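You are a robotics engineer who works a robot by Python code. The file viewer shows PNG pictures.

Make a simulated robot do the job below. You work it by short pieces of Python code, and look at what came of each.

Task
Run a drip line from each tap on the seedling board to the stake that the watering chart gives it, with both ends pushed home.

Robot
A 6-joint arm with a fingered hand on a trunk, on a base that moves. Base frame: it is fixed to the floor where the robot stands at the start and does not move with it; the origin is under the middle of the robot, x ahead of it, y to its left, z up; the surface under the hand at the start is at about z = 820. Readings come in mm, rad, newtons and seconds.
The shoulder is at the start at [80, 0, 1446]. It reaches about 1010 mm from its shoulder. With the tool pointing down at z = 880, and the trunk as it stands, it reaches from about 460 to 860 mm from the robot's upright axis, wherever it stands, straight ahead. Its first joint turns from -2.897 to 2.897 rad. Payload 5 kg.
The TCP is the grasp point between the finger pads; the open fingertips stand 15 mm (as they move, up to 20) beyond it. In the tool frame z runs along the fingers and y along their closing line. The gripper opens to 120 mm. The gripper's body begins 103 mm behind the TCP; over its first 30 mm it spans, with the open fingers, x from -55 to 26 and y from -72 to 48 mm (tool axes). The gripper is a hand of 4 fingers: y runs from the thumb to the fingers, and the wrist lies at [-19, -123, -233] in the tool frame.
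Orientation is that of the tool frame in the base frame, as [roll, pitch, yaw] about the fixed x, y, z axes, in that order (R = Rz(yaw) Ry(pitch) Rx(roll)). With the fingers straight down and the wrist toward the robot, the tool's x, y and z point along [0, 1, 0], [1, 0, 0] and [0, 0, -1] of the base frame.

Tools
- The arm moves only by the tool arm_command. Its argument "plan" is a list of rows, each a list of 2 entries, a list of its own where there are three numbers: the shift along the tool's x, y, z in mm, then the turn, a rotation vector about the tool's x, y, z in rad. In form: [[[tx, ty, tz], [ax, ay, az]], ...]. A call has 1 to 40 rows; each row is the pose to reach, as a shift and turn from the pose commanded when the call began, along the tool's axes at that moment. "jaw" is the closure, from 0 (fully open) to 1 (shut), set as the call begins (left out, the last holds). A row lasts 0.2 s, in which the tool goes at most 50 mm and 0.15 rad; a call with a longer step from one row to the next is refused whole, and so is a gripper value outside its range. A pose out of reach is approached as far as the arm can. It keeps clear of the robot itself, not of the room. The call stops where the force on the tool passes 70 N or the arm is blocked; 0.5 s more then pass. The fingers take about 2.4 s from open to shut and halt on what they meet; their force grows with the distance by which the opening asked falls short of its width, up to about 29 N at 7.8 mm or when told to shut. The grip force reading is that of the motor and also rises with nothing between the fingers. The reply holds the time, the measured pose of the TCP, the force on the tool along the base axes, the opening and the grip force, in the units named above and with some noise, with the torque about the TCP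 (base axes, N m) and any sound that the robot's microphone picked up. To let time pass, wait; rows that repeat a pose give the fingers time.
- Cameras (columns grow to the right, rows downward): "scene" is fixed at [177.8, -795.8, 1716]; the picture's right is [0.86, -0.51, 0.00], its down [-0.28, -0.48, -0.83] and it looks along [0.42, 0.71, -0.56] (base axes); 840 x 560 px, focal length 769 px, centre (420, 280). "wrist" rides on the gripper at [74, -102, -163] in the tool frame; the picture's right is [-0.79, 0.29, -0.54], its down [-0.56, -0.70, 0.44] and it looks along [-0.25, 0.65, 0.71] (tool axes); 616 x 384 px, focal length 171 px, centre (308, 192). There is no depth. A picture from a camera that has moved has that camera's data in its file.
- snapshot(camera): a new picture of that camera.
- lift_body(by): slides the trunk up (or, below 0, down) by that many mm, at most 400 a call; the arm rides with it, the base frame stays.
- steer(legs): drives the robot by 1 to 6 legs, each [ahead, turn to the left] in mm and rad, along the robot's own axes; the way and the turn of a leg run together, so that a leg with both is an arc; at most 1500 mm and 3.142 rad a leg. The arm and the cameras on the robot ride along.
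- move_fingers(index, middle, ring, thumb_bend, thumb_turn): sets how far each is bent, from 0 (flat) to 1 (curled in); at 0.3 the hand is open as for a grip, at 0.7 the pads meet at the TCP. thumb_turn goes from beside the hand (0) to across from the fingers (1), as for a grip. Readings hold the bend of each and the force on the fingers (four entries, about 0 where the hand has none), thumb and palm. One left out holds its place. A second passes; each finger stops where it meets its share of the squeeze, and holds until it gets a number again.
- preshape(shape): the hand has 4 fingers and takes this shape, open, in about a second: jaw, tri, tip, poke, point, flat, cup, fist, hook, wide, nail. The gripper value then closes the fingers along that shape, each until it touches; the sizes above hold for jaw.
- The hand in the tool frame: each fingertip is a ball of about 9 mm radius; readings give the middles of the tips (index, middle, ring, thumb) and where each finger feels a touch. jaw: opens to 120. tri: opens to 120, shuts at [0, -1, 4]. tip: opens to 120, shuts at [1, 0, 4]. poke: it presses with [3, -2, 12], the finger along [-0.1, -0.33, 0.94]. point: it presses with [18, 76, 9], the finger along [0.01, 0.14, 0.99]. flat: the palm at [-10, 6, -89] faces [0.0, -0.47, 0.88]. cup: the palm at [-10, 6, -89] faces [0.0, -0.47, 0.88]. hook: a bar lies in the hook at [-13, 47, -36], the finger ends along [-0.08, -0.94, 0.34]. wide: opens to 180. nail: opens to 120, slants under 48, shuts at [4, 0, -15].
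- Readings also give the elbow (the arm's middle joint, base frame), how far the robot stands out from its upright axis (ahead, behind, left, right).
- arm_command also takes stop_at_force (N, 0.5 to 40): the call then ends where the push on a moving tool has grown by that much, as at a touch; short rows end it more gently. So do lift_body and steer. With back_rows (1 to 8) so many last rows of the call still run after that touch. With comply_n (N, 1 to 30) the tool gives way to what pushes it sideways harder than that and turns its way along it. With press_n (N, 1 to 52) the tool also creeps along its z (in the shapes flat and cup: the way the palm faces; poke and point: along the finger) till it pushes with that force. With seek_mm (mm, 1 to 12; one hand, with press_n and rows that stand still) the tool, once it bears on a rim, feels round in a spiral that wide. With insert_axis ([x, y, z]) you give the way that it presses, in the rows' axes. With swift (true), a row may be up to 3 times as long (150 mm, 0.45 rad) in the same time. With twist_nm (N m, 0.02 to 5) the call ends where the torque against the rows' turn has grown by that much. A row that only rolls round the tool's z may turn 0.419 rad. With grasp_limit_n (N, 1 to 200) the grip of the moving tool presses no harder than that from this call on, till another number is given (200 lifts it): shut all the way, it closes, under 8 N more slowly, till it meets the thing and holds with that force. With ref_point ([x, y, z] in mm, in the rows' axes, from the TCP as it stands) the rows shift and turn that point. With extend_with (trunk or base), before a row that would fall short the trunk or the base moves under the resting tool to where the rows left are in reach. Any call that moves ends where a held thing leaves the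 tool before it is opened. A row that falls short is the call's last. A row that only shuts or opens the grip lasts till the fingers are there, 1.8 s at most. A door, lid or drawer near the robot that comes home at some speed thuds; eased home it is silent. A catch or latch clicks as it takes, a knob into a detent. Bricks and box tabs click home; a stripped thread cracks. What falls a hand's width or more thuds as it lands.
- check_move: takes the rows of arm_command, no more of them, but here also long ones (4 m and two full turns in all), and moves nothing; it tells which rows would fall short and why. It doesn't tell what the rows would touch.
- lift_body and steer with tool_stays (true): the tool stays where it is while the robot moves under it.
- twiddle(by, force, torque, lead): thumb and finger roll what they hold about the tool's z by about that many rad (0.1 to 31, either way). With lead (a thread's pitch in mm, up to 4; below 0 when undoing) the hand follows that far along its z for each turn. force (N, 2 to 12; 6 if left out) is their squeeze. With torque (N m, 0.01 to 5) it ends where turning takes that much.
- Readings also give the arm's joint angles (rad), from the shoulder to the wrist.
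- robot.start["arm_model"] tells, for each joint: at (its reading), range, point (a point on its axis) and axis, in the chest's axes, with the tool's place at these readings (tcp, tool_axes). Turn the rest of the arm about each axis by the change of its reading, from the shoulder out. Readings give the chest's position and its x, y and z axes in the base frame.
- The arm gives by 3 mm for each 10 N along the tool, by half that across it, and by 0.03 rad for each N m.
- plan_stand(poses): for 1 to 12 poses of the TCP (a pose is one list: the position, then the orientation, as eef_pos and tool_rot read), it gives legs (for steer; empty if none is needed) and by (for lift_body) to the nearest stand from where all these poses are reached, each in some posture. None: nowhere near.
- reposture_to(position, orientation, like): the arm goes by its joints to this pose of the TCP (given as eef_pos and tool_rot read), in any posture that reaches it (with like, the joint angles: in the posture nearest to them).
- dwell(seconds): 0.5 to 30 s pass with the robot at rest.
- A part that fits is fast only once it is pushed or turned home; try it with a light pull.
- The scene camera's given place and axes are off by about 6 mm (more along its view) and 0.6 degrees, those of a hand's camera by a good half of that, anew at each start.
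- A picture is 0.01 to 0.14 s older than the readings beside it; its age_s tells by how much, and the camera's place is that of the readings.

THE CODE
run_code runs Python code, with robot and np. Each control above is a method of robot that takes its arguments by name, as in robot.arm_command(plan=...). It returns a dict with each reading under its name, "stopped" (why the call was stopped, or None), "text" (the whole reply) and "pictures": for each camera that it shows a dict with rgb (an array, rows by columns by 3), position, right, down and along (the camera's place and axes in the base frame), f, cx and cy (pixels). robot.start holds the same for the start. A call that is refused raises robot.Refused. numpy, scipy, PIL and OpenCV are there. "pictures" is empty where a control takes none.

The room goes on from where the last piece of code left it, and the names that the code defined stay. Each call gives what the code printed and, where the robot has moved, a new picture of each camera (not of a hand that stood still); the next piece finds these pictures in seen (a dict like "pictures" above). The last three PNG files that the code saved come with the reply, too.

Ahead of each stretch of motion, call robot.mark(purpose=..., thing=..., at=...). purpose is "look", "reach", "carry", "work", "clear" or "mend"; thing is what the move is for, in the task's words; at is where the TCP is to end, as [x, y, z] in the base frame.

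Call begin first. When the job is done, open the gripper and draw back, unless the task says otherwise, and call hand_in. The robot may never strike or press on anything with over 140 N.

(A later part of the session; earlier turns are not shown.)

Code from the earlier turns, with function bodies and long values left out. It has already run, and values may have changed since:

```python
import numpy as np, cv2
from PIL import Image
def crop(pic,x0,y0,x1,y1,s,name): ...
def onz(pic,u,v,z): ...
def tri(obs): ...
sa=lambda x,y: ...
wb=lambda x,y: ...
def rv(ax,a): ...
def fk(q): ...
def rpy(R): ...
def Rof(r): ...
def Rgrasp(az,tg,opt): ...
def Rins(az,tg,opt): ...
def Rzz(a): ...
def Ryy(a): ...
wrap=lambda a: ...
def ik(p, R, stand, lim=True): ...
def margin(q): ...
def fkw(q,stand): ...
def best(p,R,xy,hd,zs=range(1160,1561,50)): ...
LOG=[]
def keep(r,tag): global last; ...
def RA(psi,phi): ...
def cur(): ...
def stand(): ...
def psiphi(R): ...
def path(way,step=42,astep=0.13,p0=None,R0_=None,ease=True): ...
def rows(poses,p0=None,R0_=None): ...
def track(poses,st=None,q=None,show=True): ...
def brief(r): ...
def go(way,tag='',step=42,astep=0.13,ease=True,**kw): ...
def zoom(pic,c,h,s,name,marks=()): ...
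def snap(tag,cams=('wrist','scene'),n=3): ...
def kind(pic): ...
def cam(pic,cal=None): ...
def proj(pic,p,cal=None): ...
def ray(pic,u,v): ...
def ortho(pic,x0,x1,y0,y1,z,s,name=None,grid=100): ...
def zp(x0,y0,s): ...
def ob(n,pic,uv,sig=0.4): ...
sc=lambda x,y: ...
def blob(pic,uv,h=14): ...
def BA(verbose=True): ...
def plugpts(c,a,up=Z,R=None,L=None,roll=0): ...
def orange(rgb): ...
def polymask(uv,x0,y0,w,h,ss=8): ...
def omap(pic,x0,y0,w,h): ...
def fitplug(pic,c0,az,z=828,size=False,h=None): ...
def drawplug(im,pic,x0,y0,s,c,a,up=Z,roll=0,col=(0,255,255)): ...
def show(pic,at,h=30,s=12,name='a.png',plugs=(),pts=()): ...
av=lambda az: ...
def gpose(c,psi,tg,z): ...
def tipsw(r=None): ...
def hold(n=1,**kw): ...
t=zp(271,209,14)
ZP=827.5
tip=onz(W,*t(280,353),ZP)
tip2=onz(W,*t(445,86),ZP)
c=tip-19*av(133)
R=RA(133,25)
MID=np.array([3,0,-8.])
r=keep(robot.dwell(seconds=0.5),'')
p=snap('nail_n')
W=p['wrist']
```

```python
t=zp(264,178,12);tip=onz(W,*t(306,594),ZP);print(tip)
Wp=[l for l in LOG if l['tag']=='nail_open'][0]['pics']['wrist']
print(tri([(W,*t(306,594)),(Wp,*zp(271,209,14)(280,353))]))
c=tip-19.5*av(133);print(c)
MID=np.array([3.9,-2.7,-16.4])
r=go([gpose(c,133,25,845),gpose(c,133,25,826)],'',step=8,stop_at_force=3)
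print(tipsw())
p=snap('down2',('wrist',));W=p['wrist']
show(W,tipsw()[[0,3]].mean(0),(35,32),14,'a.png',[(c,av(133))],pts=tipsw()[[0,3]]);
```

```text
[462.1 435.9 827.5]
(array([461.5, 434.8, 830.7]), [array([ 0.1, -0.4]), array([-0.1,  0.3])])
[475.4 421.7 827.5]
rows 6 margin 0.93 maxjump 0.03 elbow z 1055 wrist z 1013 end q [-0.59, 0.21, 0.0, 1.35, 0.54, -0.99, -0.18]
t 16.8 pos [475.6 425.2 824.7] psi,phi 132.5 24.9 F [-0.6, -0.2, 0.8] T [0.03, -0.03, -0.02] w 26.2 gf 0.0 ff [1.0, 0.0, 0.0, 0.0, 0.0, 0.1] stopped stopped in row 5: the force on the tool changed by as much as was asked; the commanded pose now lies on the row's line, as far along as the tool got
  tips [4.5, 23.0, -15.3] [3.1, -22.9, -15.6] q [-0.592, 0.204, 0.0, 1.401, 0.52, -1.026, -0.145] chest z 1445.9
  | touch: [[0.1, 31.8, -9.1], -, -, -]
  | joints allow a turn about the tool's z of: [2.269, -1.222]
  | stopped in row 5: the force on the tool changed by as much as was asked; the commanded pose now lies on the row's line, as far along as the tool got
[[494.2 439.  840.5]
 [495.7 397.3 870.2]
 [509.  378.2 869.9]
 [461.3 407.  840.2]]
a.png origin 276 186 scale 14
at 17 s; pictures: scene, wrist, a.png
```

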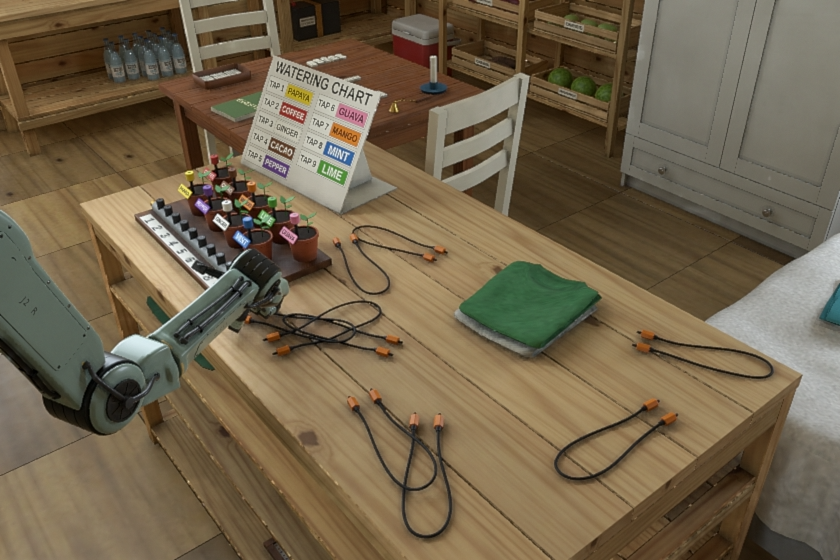

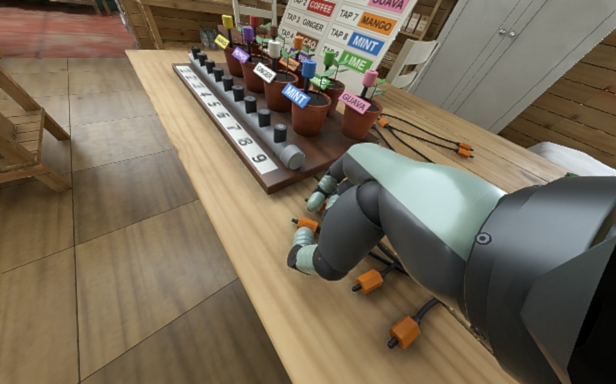

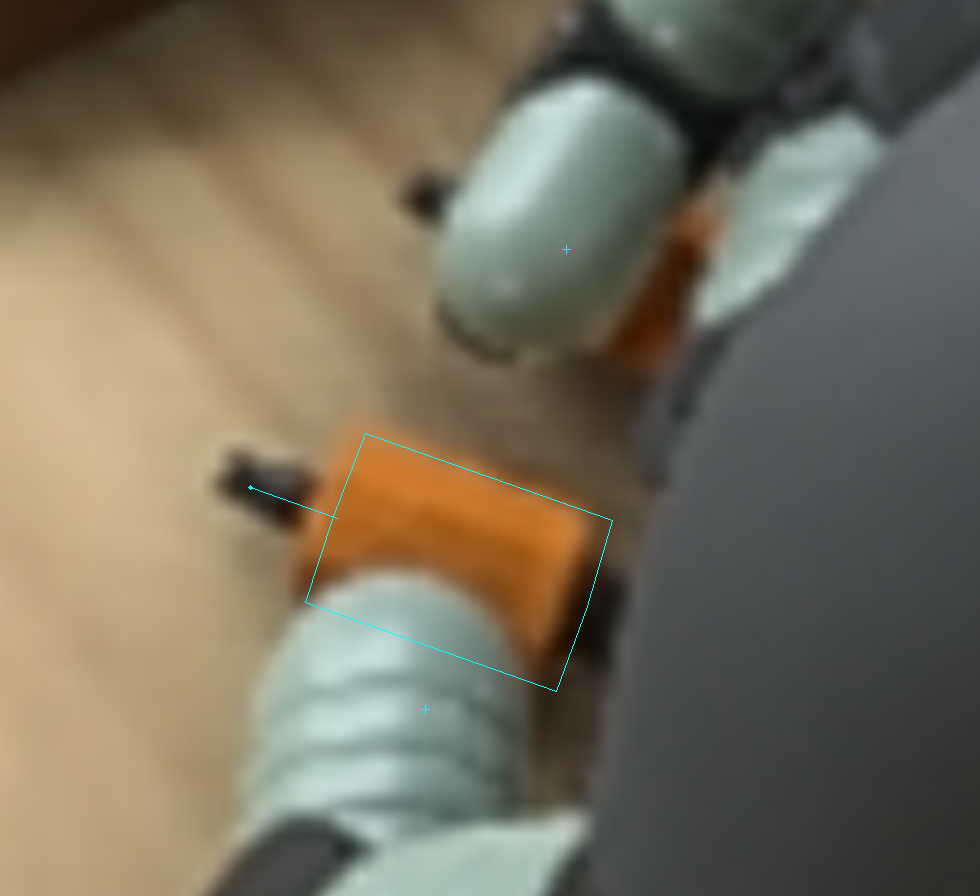

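```python
p0,Rc=cur();yv=Rc[:,1]
r=go([(p0+yv*8+[0,0,-2],Rc),(p0+yv*15+[0,0,-6],Rc),(p0+yv*3+[0,0,-6],Rc)],'',step=5,stop_at_force=8)
print(tipsw())
p=snap('wipe',('wrist',));W=p['wrist']
show(W,tipsw()[[0,3]].mean(0),(35,32),14,'a.png',[(c,av(133))],pts=tipsw()[[0,3]]);
```

```text
rows 7 margin 0.98 maxjump 0.02 elbow z 1056 wrist z 1022 end q [-0.59, 0.21, 0.0, 1.37, 0.52, -1.01, -0.16]
t 18.4 pos [483.7 432.7 825.3] psi,phi 132.7 25.0 F [-1.6, -1.1, 4.1] T [0.1, -0.11, -0.02] w 26.3 gf 0.0 ff [4.6, 0.0, 0.0, 0.0, 0.0, 0.1] stopped stopped in row 5: the force on the tool changed by as much as was asked; the commanded pose now lies on the row's line, as far along as the tool got
  tips [3.7, 22.9, -13.7] [3.1, -22.9, -15.6] q [-0.593, 0.23, 0.0, 1.361, 0.529, -1.004, -0.157] chest z 1445.4
  | touch: [[-1.1, 30.3, -9.2], -, -, -]
  | joints allow a turn about the tool's z of: [2.269, -1.222]
  | stopped in row 5: the force on the tool changed by as much as was asked; the commanded pose now lies on the row's line, as far along as the tool got
[[502.1 446.3 839.5]
 [503.5 404.5 870.7]
 [516.9 385.4 870.3]
 [469.3 414.3 840.5]]
a.png origin 275 185 scale 14
at 18 s; pictures: scene, wrist, a.png
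```

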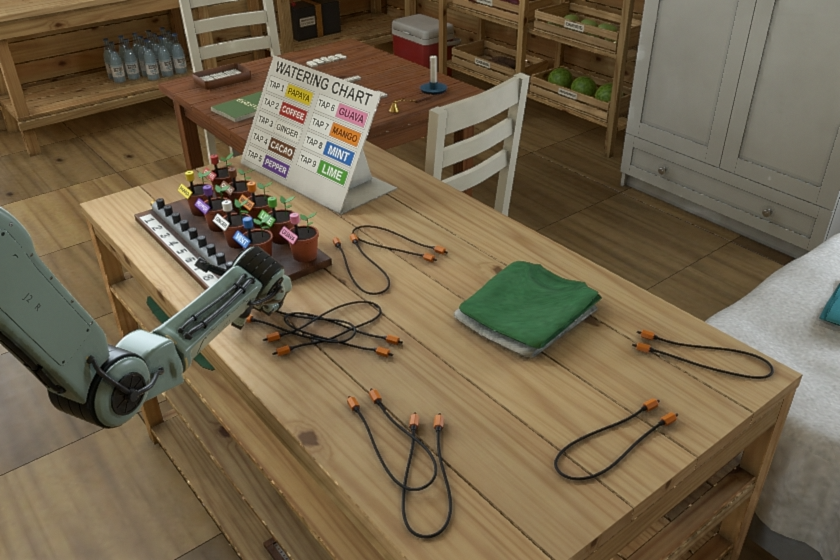

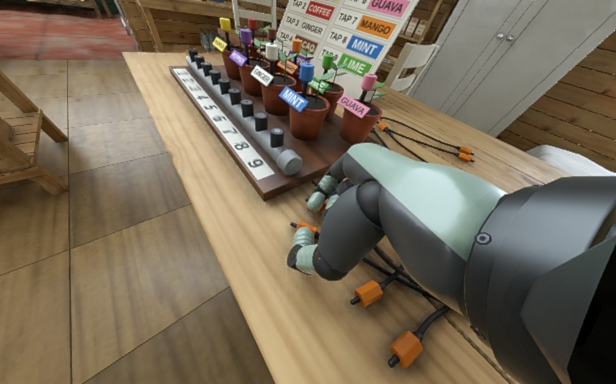

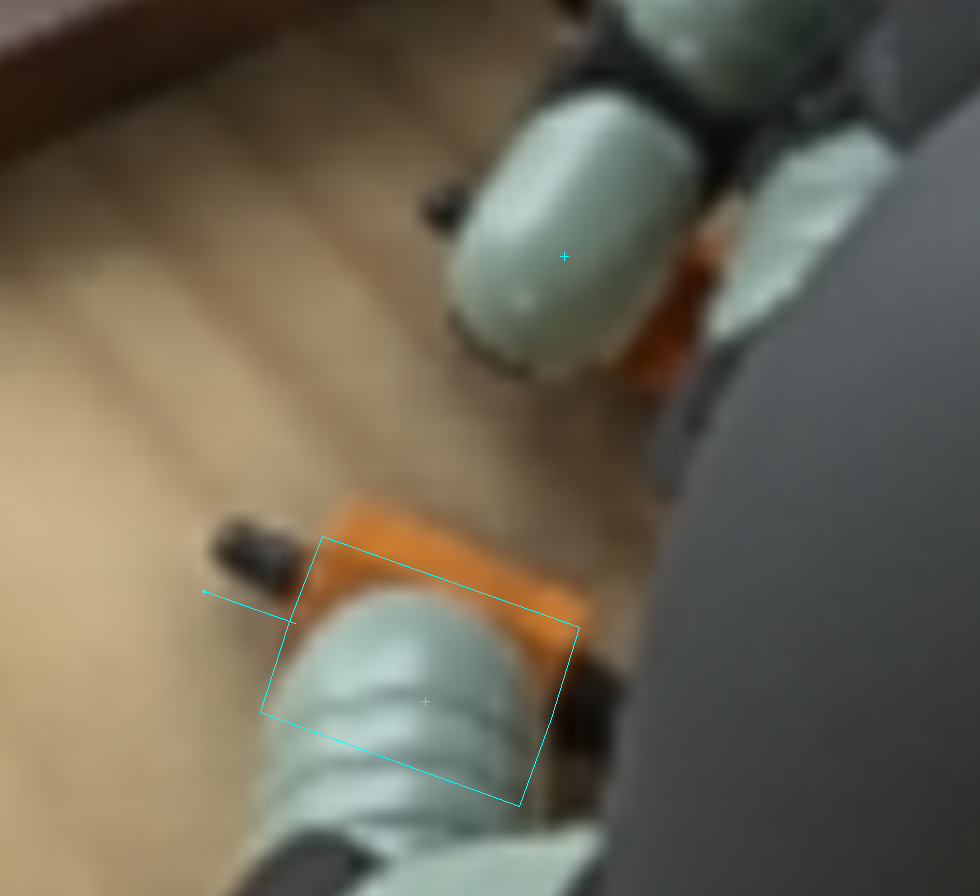

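```python
t=zp(275,185,14);tip=onz(W,*t(222,540),ZP);c=tip-19.5*av(133);print(c,onz(W,*t(428,205),ZP)-19.5*av(133))
p0,Rc=cur();yv=Rc[:,1]
MID=np.array([3.9,0.5,-15.5])
r=go([(p0+[0,0,3],Rc),gpose(c,133,25,843),gpose(c,133,25,828)],'',step=6,stop_at_force=3)
print(tipsw())
p=snap('down3',('wrist',));W=p['wrist']
show(W,tipsw()[[0,3]].mean(0),(35,32),14,'a.png',[(c,av(133))],pts=tipsw()[[0,3]]);
```

```text
[479.3 424.9 827.5] [513.3 449.1 827.5]
rows 6 margin 0.98 maxjump 0.02 elbow z 1056 wrist z 1015 end q [-0.59, 0.22, 0.0, 1.34, 0.54, -1.0, -0.18]
t 19.9 pos [477.  428.5 824.8] psi,phi 133.1 25.0 F [0.4, -0.4, 0.5] T [0.03, -0.04, 0.03] w 27.0 gf 0.0 ff [0.0, 0.1, 0.1, 0.1, 0.1, 0.1] stopped stopped in row 5: the force on the tool changed by as much as was asked; the commanded pose now lies on the row's line, as far along as the tool got
  tips [4.2, 22.8, -14.8] [3.1, -22.9, -15.6] q [-0.59, 0.218, 0.0, 1.381, 0.525, -1.026, -0.154] chest z 1445.7
  | joints allow a turn about the tool's z of: [2.269, -1.222]
  | stopped in row 5: the force on the tool changed by as much as was asked; the commanded pose now lies on the row's line, as far along as the tool got
[[495.3 442.3 840. ]
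 [497.4 400.8 870.2]
 [510.9 381.8 869.9]
 [462.9 410.1 840.3]]
a.png origin 273 184 scale 14
at 20 s; pictures: scene, wrist, a.png
```

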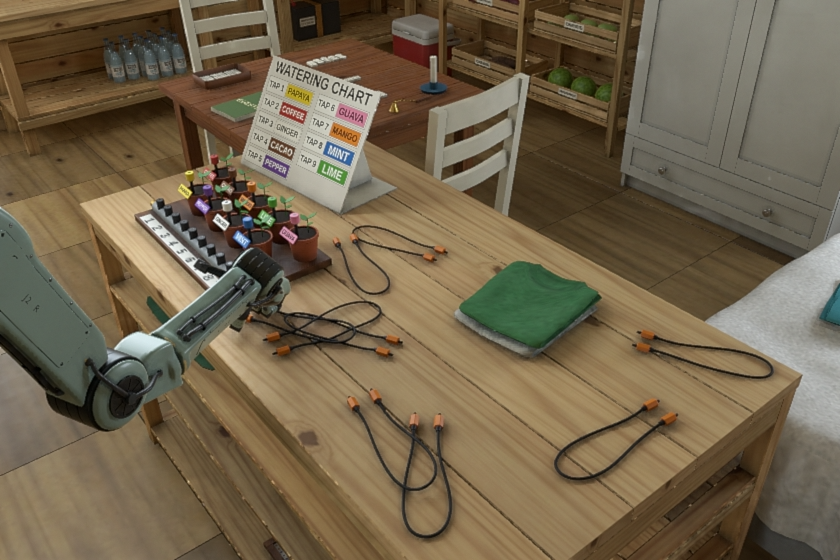

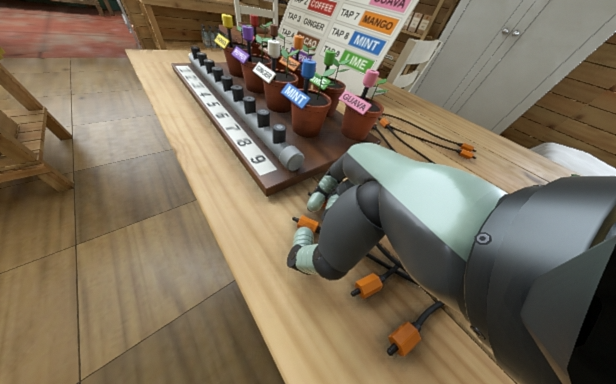

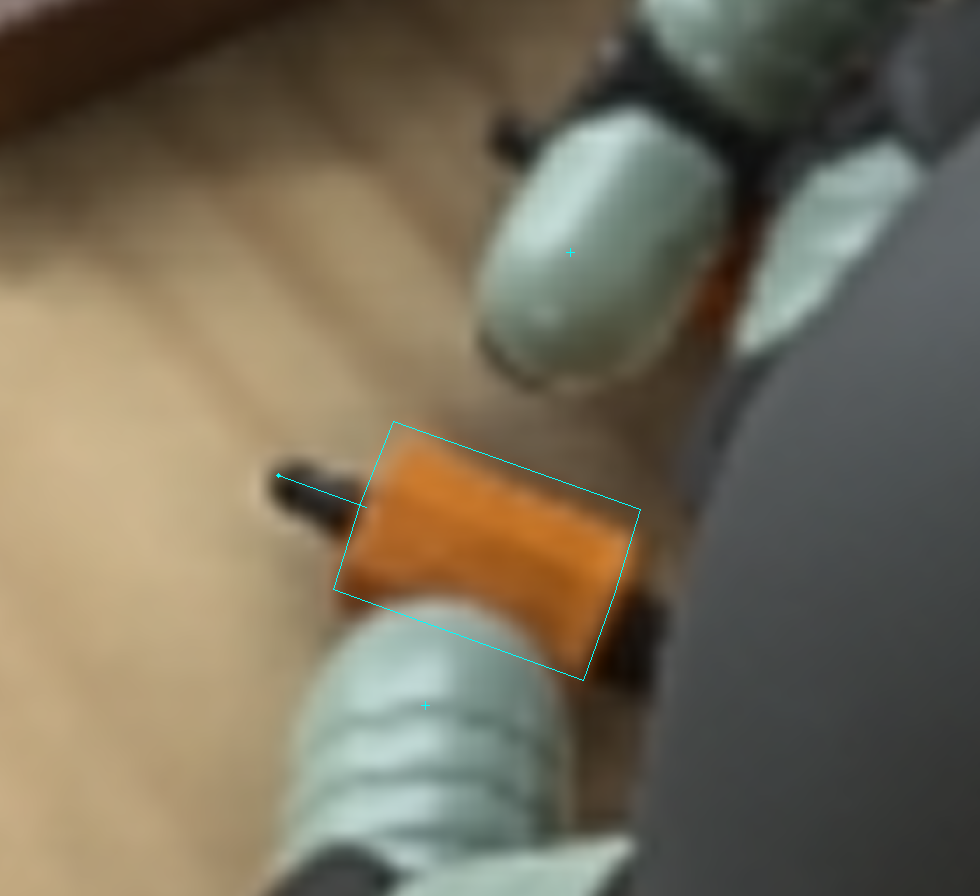

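```python
def intool(l,uv,x=None,y=None):
    o,d=ray(l['pics']['wrist'],*uv);o=l['R'].T@(o-l['pos']);d=l['R'].T@d
    return o+d*((x-o[0])/d[0] if x is not None else (y-o[1])/d[1])
LG=lambda tag:[l for l in LOG if l['tag']==tag and 'wrist' in l['pics']][-1]
ims=[]
for tag in('down1','lift1','down3'):
    l=LG(tag);W_=l['pics']['wrist']
    im=np.ascontiguousarray(zoom(W_,(315,222),(36,62),8,None))
    for yy in range(-60,61,10):
        for zz in range(-50,21,10):
            u=(proj(W_,l['pos']+l['R']@[2,yy,zz])-[315-36,222-62]+0.5)*8-0.5
            cv2.circle(im,(int(u[0]),int(u[1])),3 if (yy==0 or zz==0) else 1,(255,0,0) if zz==0 else (0,0,255) if yy==0 else (255,255,0),-1)
    ims.append(im)
Image.fromarray(np.hstack(ims)).save('a.png')
```

```text
at 20 s; pictures: a.png
```

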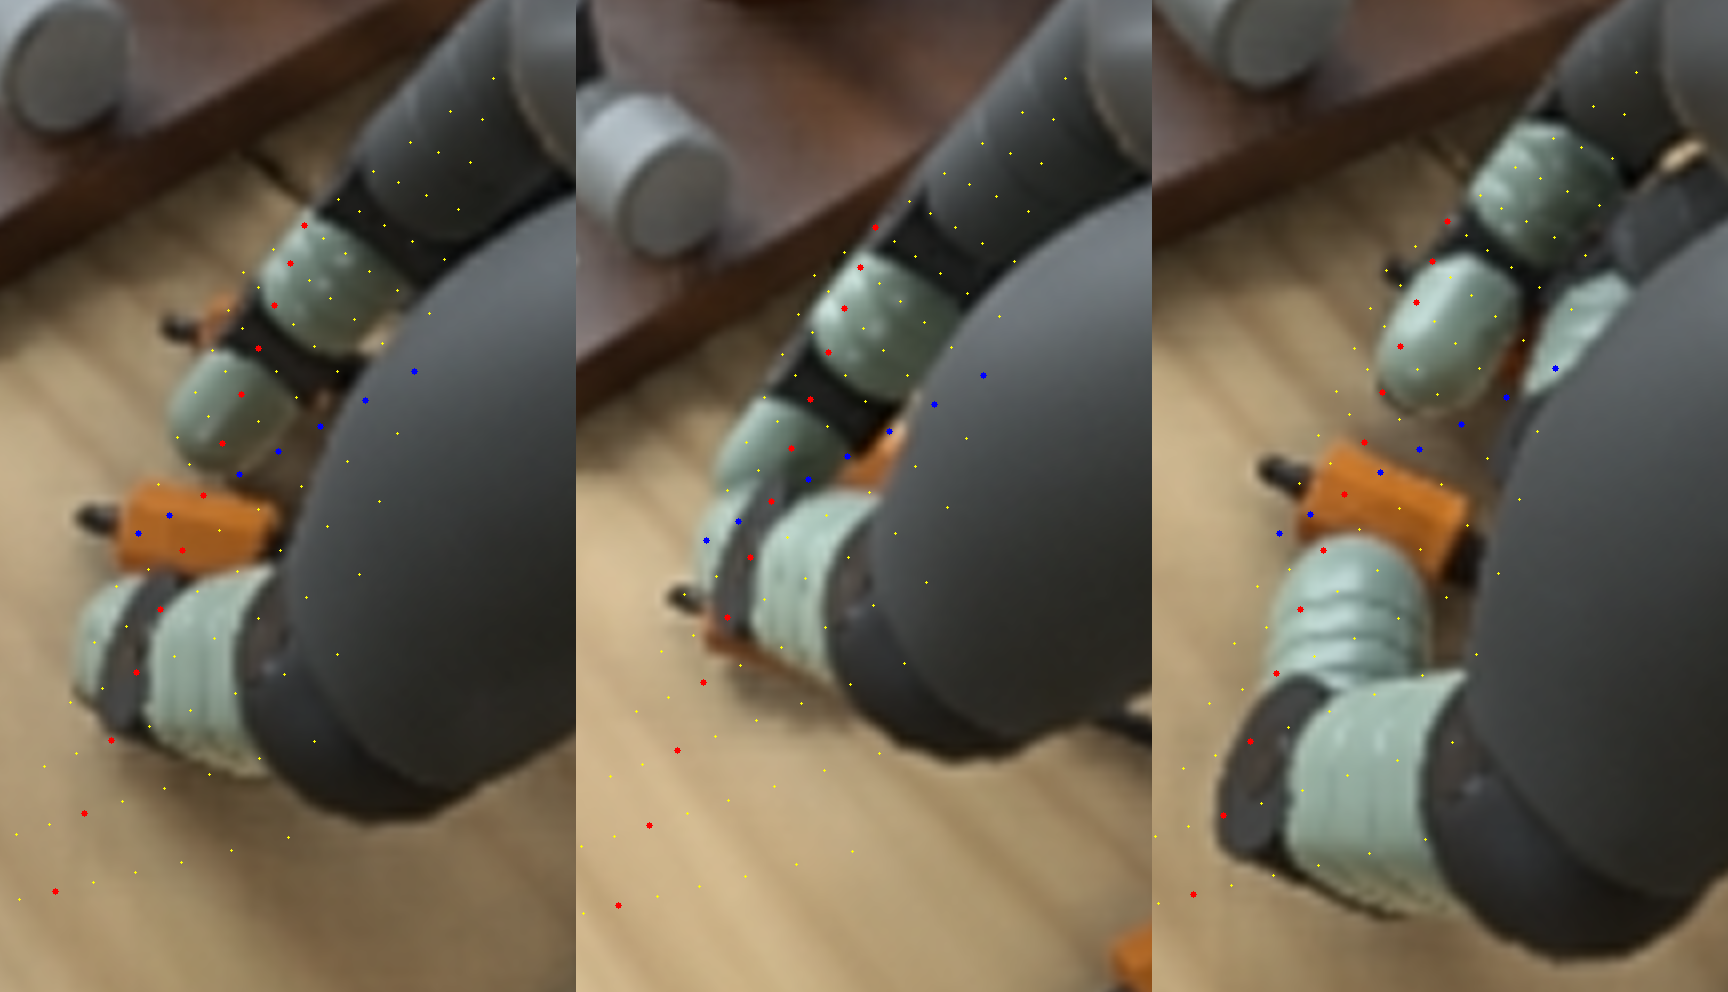

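```python
t=zp(273,184,14);tip=onz(W,*t(275,480),ZP);c=tip-19.5*av(134);print(c)
p0,Rc=cur()
MID=np.array([1.0,-0.9,4.5])
r=go([gpose(c,134,20,858)],'',step=15)
r=keep(robot.preshape(shape='tip'),'');print(r['fingertips'])
r=hold(1,jaw=0.80)
r=go([gpose(c,134,20,842),gpose(c,134,20,828)],'',step=8,stop_at_force=3)
print(tipsw())
p=snap('down4',('wrist',));W=p['wrist']
show(W,tipsw()[[0,3]].mean(0),(35,32),14,'a.png',[(c,av(134))],pts=tipsw()[[0,3]]);
```

```text
[479.4 424.5 827.5]
rows 4 margin 0.87 maxjump 0.05 elbow z 1056 wrist z 1037 end q [-0.61, 0.21, 0.0, 1.52, 0.41, -1.14, -0.1]
t 21.3 pos [482.5 423.5 859.9] psi,phi 134.1 20.3 F [-0.3, -1.1, -0.3] T [0.05, 0.01, -0.02] w 26.9 gf 0.0 ff [0.0, 0.0, 0.0, 0.0, 0.0, 0.1] stopped None
  tips [4.2, 22.8, -14.8] [3.1, -22.9, -15.6] q [-0.609, 0.216, 0.0, 1.518, 0.419, -1.138, -0.099] chest z 1445.7
  | joints allow a turn about the tool's z of: [2.443, -1.571]
[[-0.8, 65.8, 4.0], [-11.8, -4.1, -55.6], [-32.9, -7.2, -65.1], [0.7, -68.0, 3.4]]
t 24.8 pos [482.5 423.3 860. ] psi,phi 134.1 20.3 F [-0.2, -0.1, 0.1] T [0.0, -0.01, 0.02] w 21.1 gf 0.1 ff [0.0, 0.0, 0.1, 0.0, 0.0, 0.0] stopped None
  tips [1.9, 18.4, 4.2] [-0.3, -19.1, 3.5] q [-0.607, 0.216, 0.0, 1.518, 0.419, -1.138, -0.099] chest z 1445.7
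  | mean force: [0.13, 0.09, -0.05]
  | joints allow a turn about the tool's z of: [2.443, -1.571]
rows 5 margin 0.88 maxjump 0.02 elbow z 1056 wrist z 1044 end q [-0.61, 0.21, 0.0, 1.44, 0.43, -1.06, -0.14]
t 26.7 pos [480.9 423.  836.1] psi,phi 134.1 19.8 F [0.1, 0.2, 0.2] T [0.01, 0.01, -0.02] w 22.5 gf 0.0 ff [0.1, 0.0, 0.1, 0.1, 0.7, 0.0] stopped stopped in row 5: the force on the tool changed by as much as was asked; the commanded pose now lies on the row's line, as far along as the tool got
  tips [0.9, 20.8, 4.4] [-0.5, -21.3, 4.4] q [-0.613, 0.213, 0.0, 1.45, 0.424, -1.072, -0.131] chest z 1445.7
  | touch: [-, -, -, [-6.8, -24.0, 14.9]]
  | joints allow a turn about the tool's z of: [2.269, -1.396]
  | stopped in row 5: the force on the tool changed by as much as was asked; the commanded pose now lies on the row's line, as far along as the tool got
[[494.2 439.1 832.3]
 [498.8 398.2 884. ]
 [511.7 379.4 886.2]
 [464.9 408.9 831.8]]
a.png origin 268 193 scale 14
at 27 s; pictures: scene, wrist, a.png
```

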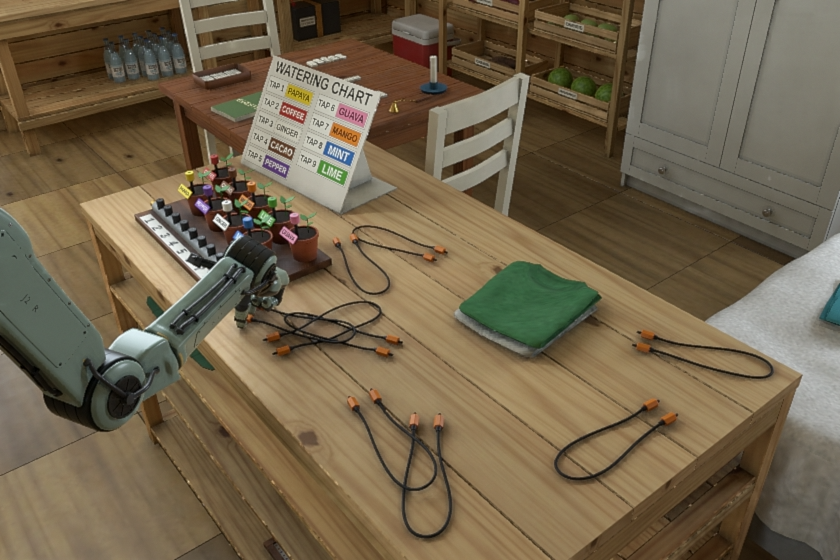

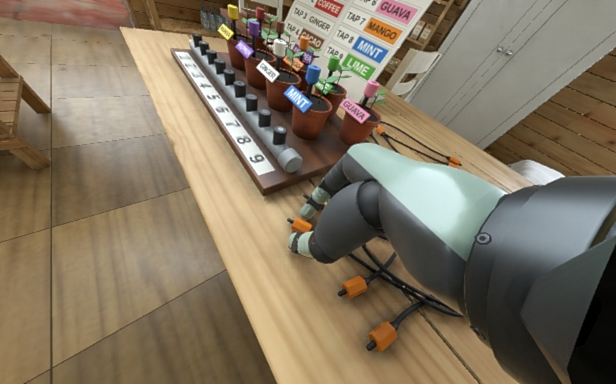

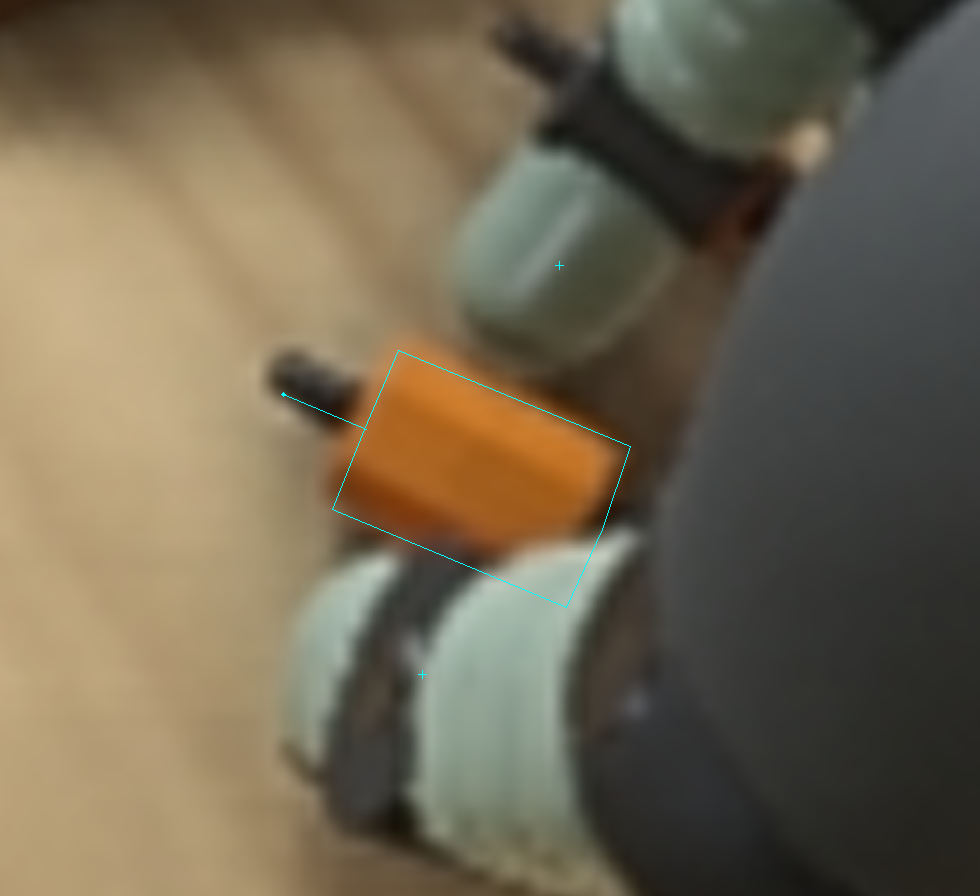

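```python
def dn(): return [float(v) for v in cur()[1].T@[0,0,-1]]
r=hold(2,jaw=1.0,grasp_limit_n=5,press_n=3,insert_axis=dn())
print(tipsw(),r['bend'])
p=snap('grip2',('wrist',));W=p['wrist']
show(W,tipsw()[[0,3]].mean(0),(35,32),14,'a.png',[(c,av(134))],pts=tipsw()[[0,3]]);
```

```text
t 28.7 pos [482.4 423.  836.4] psi,phi 133.5 19.9 F [-0.4, -0.2, 2.6] T [0.0, -0.03, -0.01] w 7.2 gf 4.8 ff [5.2, 0.1, 0.0, 0.1, 4.2, 0.0] stopped None
  tips [1.7, 11.1, 5.0] [-0.2, -14.3, 3.2] q [-0.614, 0.211, 0.0, 1.452, 0.419, -1.065, -0.12] chest z 1445.7
  | mean force: [0.3, -0.4, 3.26]
  | touch: [[1.2, 5.8, 7.7], -, -, [-1.4, -6.9, 7.5]]
  | joints allow a turn about the tool's z of: [2.269, -1.396]
[[488.2 433.  832.3]
 [501.9 396.8 895.7]
 [515.9 376.3 896.4]
 [471.4 413.8 833.3]] [0.67, 0.99, 1.0, 0.67, 1.0]
a.png origin 268 193 scale 14
at 29 s; pictures: scene, wrist, a.png
```

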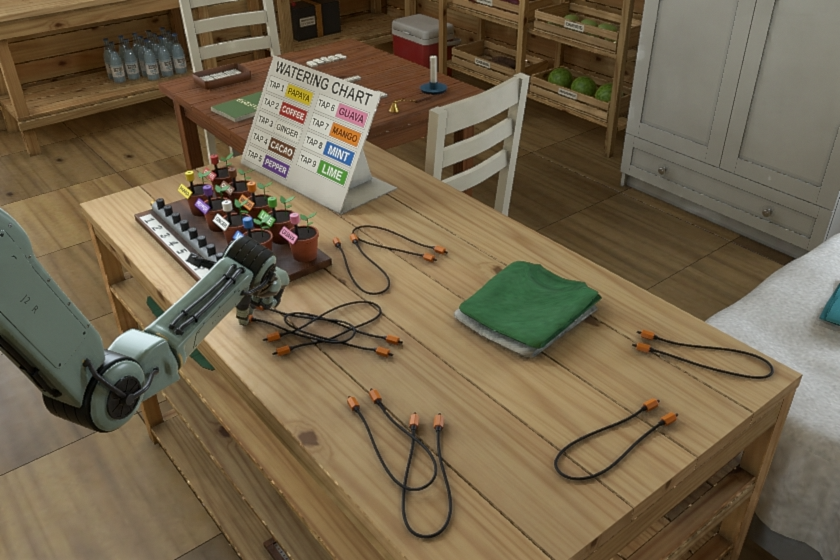

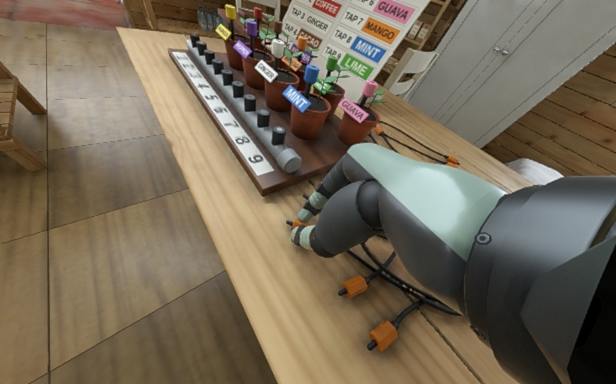

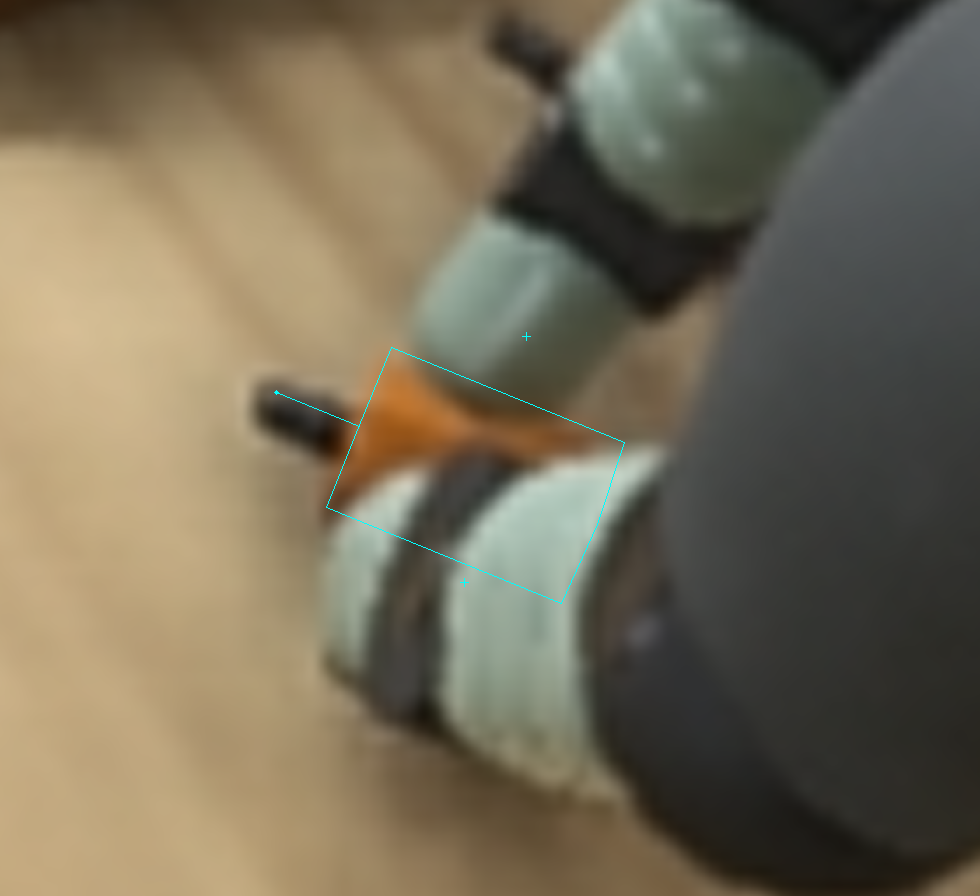

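```python
robot.mark(purpose='carry',thing='drip line plug',at=[482,423,880])
p0,Rc=cur()
r=go([(p0+[0,0,45],Rc)],'',step=9)
p=snap('lift2');W=p['wrist']
show(W,tipsw()[[0,3]].mean(0),(35,32),14,'a.png',pts=tipsw()[[0,3]]);
show(p['scene'],tipsw()[[0,3]].mean(0)+[30,-30,-20],(70,50),7,'b.png');
```

```text
rows 7 margin 0.82 maxjump 0.02 elbow z 1056 wrist z 1053 end q [-0.61, 0.22, 0.0, 1.58, 0.39, -1.19, -0.06]
t 30.0 pos [483.6 423.1 852. ] psi,phi 133.6 19.8 F [-0.2, 0.1, 0.1] T [0.0, -0.02, 0.04] w 0.1 gf 0.3 ff [0.1, 0.0, 0.0, 0.0, 0.0, 0.0] stopped stopped in row 5: the held thing left the tool; the commanded pose is now the measured one
  tips [3.5, 8.1, 4.6] [-0.4, -10.0, 3.3] q [-0.614, 0.211, 0.0, 1.501, 0.408, -1.112, -0.099] chest z 1445.7
  | joints allow a turn about the tool's z of: [2.443, -1.571]
  | stopped in row 5: the held thing left the tool; the commanded pose is now the measured one
a.png origin 269 192 scale 14
b.png origin 197 269 scale 7
at 30 s; pictures: scene, wrist, a.png, b.png
```

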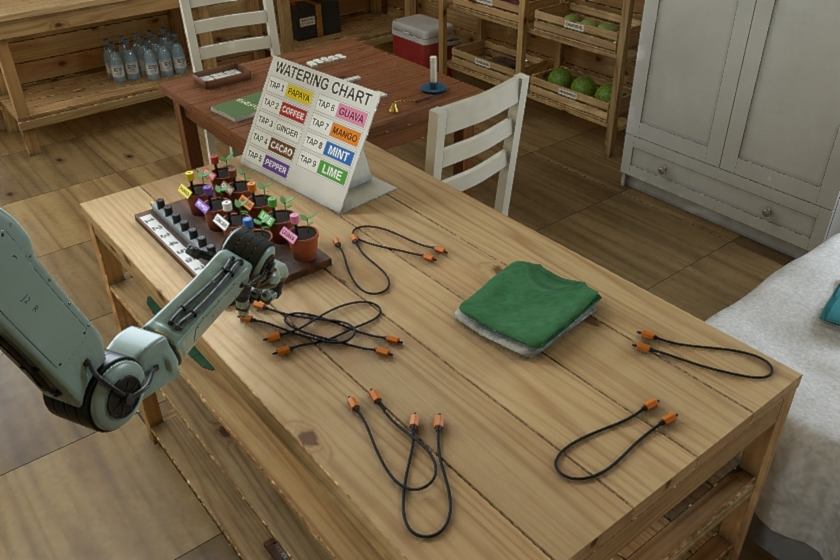

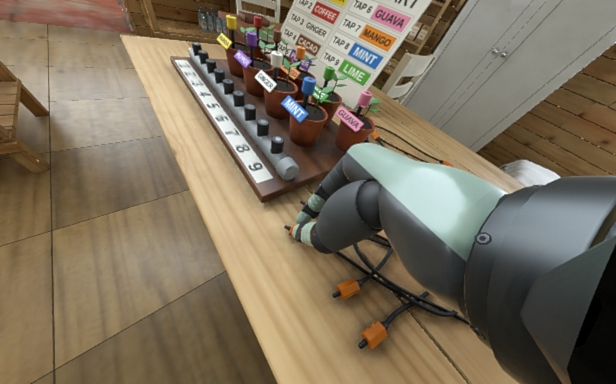

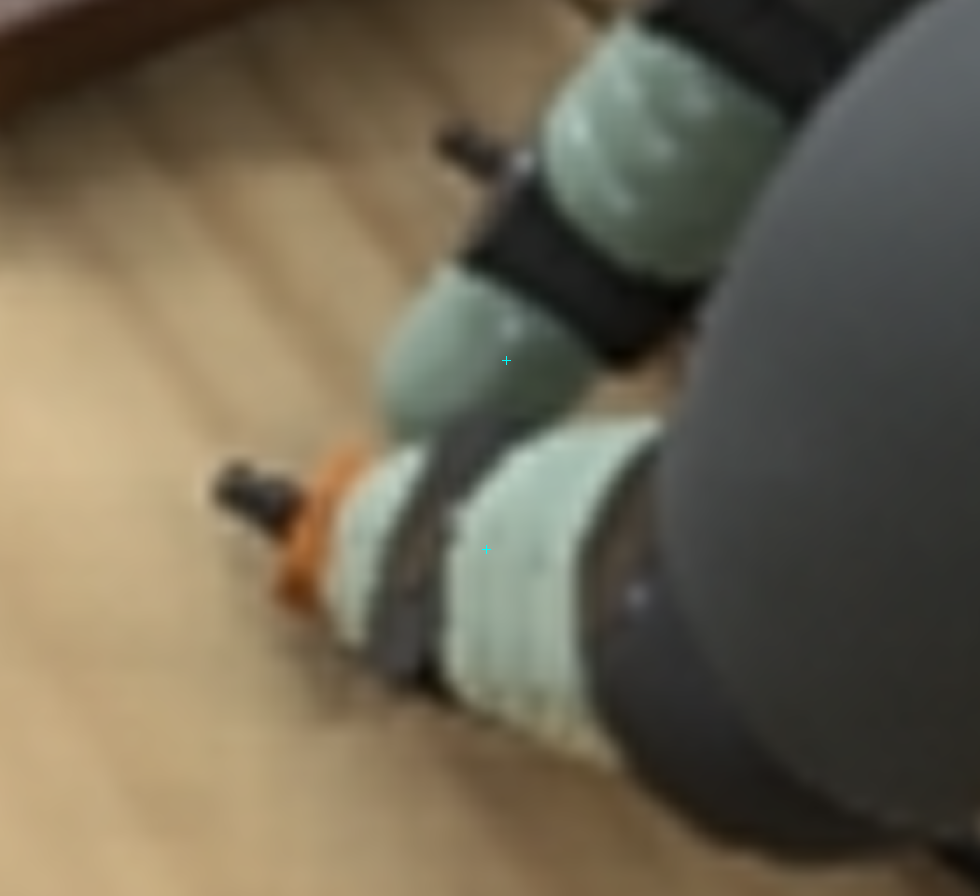

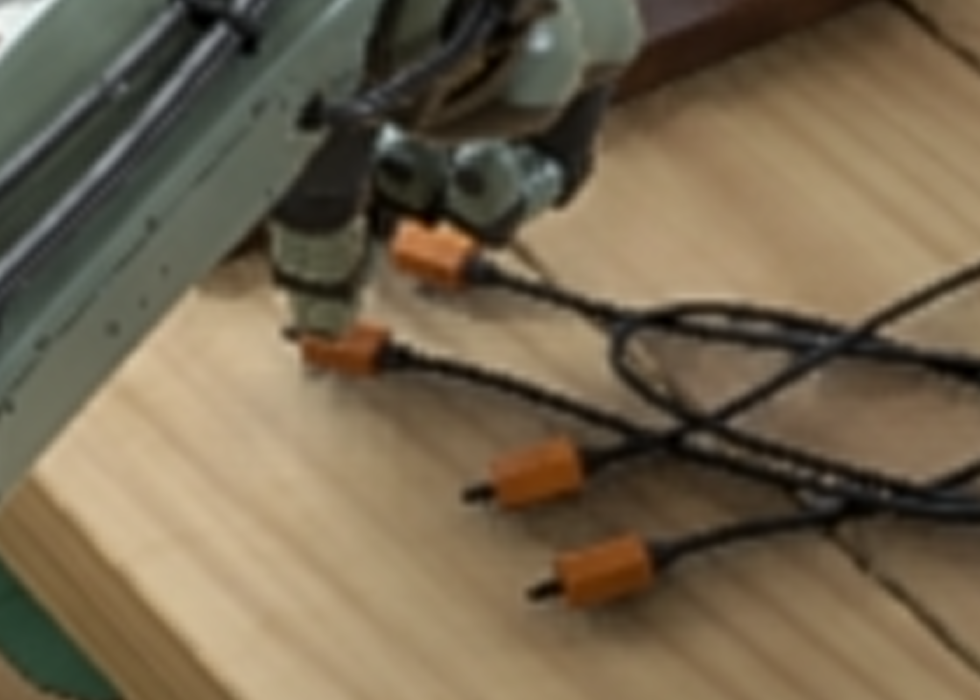

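```python
robot.mark(purpose='mend',thing='drip line plug',at=[478,425,840])
t=zp(269,192,14);tip=onz(W,*t(220,480),ZP);c=tip-19.5*av(134);c2=onz(W,*t(445,135),ZP)-19.5*av(134);print(c,c2,np.linalg.norm(c2-c))
yv=av(134-90);gap=(c2-c)@yv
MID=np.array([0.5,2.5,4.5])
cc=c+yv*(gap/2-34.5)
r=go([gpose(cc,134,30,862)],'',step=15)
r=keep(robot.preshape(shape='nail'),'')
r=hold(1,jaw=0.56);print(tipsw())
p=snap('nail50',('wrist',));W=p['wrist']
show(W,(c+c2)/2,(45,45),11,'a.png',[(c,av(134)),(c2,av(134))],pts=[tipsw()[0],tipsw()[3],np.r_[tipsw()[0][:2],828]]);
```

```text
[478.1 425.4 827.5] [516.8 453.3 827.5] 47.726313104010224
rows 2 margin 0.85 maxjump 0.10 elbow z 1054 wrist z 1058 end q [-0.53, 0.19, 0.0, 1.5, 0.61, -1.16, -0.15]
t 30.9 pos [468.2 414.8 867.1] psi,phi 133.9 30.0 F [0.9, 0.4, 0.3] T [0.0, -0.04, -0.02] w 0.1 gf 4.8 ff [0.1, 0.0, 0.1, 0.0, 0.0, 0.0] stopped None
  tips [3.3, 3.8, 4.8] [0.2, -9.9, 4.0] q [-0.536, 0.183, 0.0, 1.517, 0.613, -1.152, -0.147] chest z 1445.7
  | joints allow a turn about the tool's z of: [2.618, -1.396]
t 33.6 pos [468.3 414.8 866.9] psi,phi 133.9 29.8 F [-0.8, -0.1, -0.2] T [-0.01, -0.02, -0.04] w 53.3 gf 0.1 ff [0.1, 0.1, 0.0, 0.0, 0.0, 0.1] stopped None
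  tips [1.3, 35.8, -10.6] [1.4, -36.5, -13.2] q [-0.536, 0.185, 0.0, 1.515, 0.611, -1.154, -0.147] chest z 1445.7
  | mean force: [0.09, -0.25, -0.2]
  | joints allow a turn about the tool's z of: [2.618, -1.396]
[[496.9 436.6 876.9]
 [490.6 385.3 909. ]
 [504.4 366.1 906.2]
 [445.7 385.6 878.9]]
a.png origin 267 172 scale 11
at 34 s; pictures: scene, wrist, a.png
```

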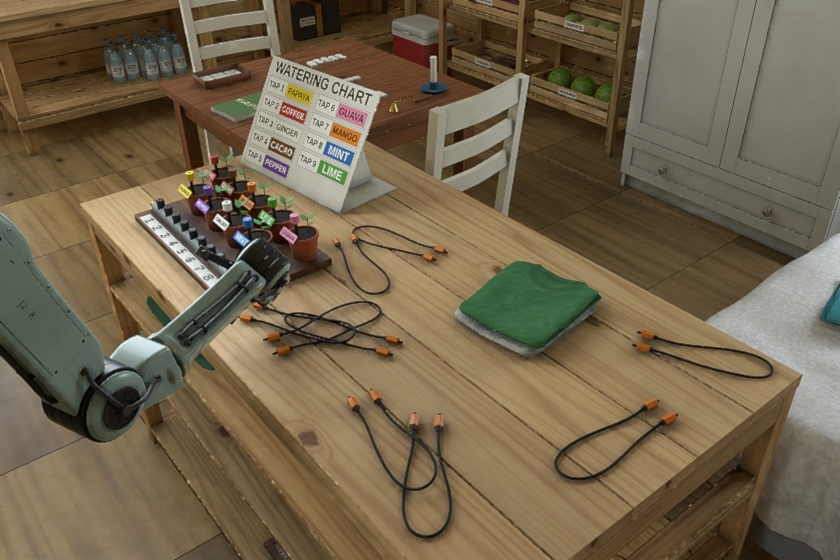

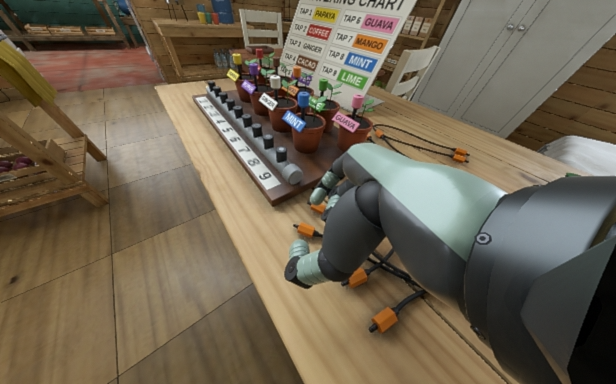

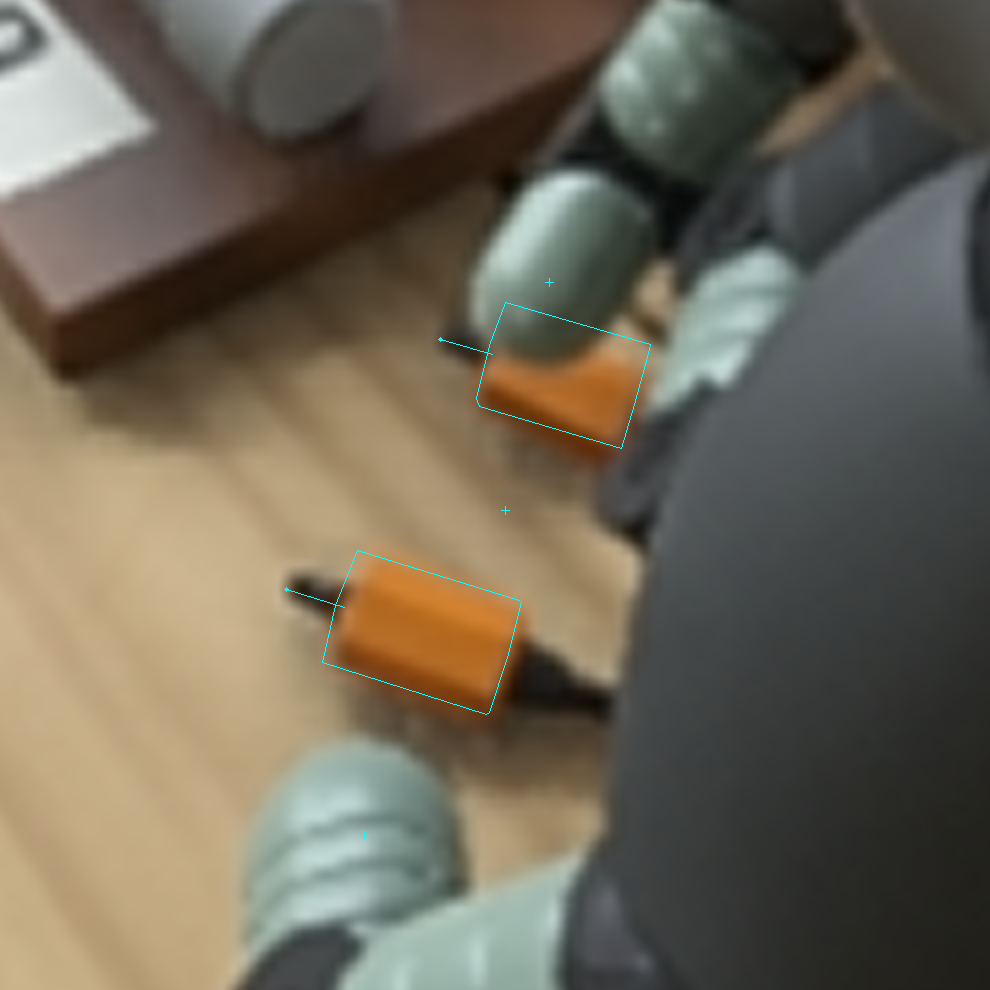

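```python
t=zp(267,172,11);c=onz(W,*t(288,582),ZP)-19.5*av(135);print(c)
MID=np.array([0,51.2,5.2])   # index tip
r=go([gpose(c+yv*23,134,30,856)],'',step=5,jaw=0.35);print(tipsw())
r=go([gpose(c+yv*23,134,30,840),gpose(c+yv*27,134,30,835),gpose(c+yv*47,134,30,835)],'',step=8,stop_at_force=5);print(tipsw())
p=snap('push',('wrist',));W=p['wrist']
show(W,c+yv*20,(45,45),11,'a.png',[(c,av(134)),(c+yv*63,av(134))],pts=[tipsw()[0],tipsw()[3]]);
```

```text
[479.3 426.1 827.5]
rows 4 margin 0.85 maxjump 0.01 elbow z 1050 wrist z 1053 end q [-0.53, 0.16, 0.0, 1.53, 0.62, -1.16, -0.16]
t 34.8 pos [461.5 404.2 860.3] psi,phi 133.9 30.4 F [-0.4, 0.2, 0.1] T [-0.01, 0.02, -0.03] w 78.6 gf 0.1 ff [0.0, 0.1, 0.1, 0.0, 0.1, 0.0] stopped None
  tips [-0.3, 47.8, 4.8] [0.6, -49.5, 3.1] q [-0.522, 0.157, 0.0, 1.529, 0.627, -1.152, -0.164] chest z 1445.7
  | joints allow a turn about the tool's z of: [2.618, -1.396]
[[494.5 438.9 856.1]
 [484.1 374.5 902.1]
 [497.9 355.3 899. ]
 [424.4 371.4 857.8]]
rows 7 margin 0.86 maxjump 0.03 elbow z 1050 wrist z 1032 end q [-0.54, 0.22, 0.0, 1.39, 0.64, -1.08, -0.2]
t 37.0 pos [477.5 421.1 838.3] psi,phi 134.3 29.8 F [-0.4, -0.2, 0.1] T [0.02, 0.03, 0.02] w 78.7 gf 0.2 ff [0.0, 0.1, 0.1, 0.0, 0.1, 0.0] stopped None
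  tips [-0.3, 47.8, 4.8] [0.7, -48.9, 2.6] q [-0.538, 0.225, 0.0, 1.384, 0.634, -1.091, -0.206] chest z 1445.7
  | joints allow a turn about the tool's z of: [2.443, -1.222]
[[510.2 456.  833.8]
 [500.3 392.1 880.5]
 [514.2 372.9 877.7]
 [441.2 388.3 836.6]]
a.png origin 264 167 scale 11
at 37 s; pictures: scene, wrist, a.png
```

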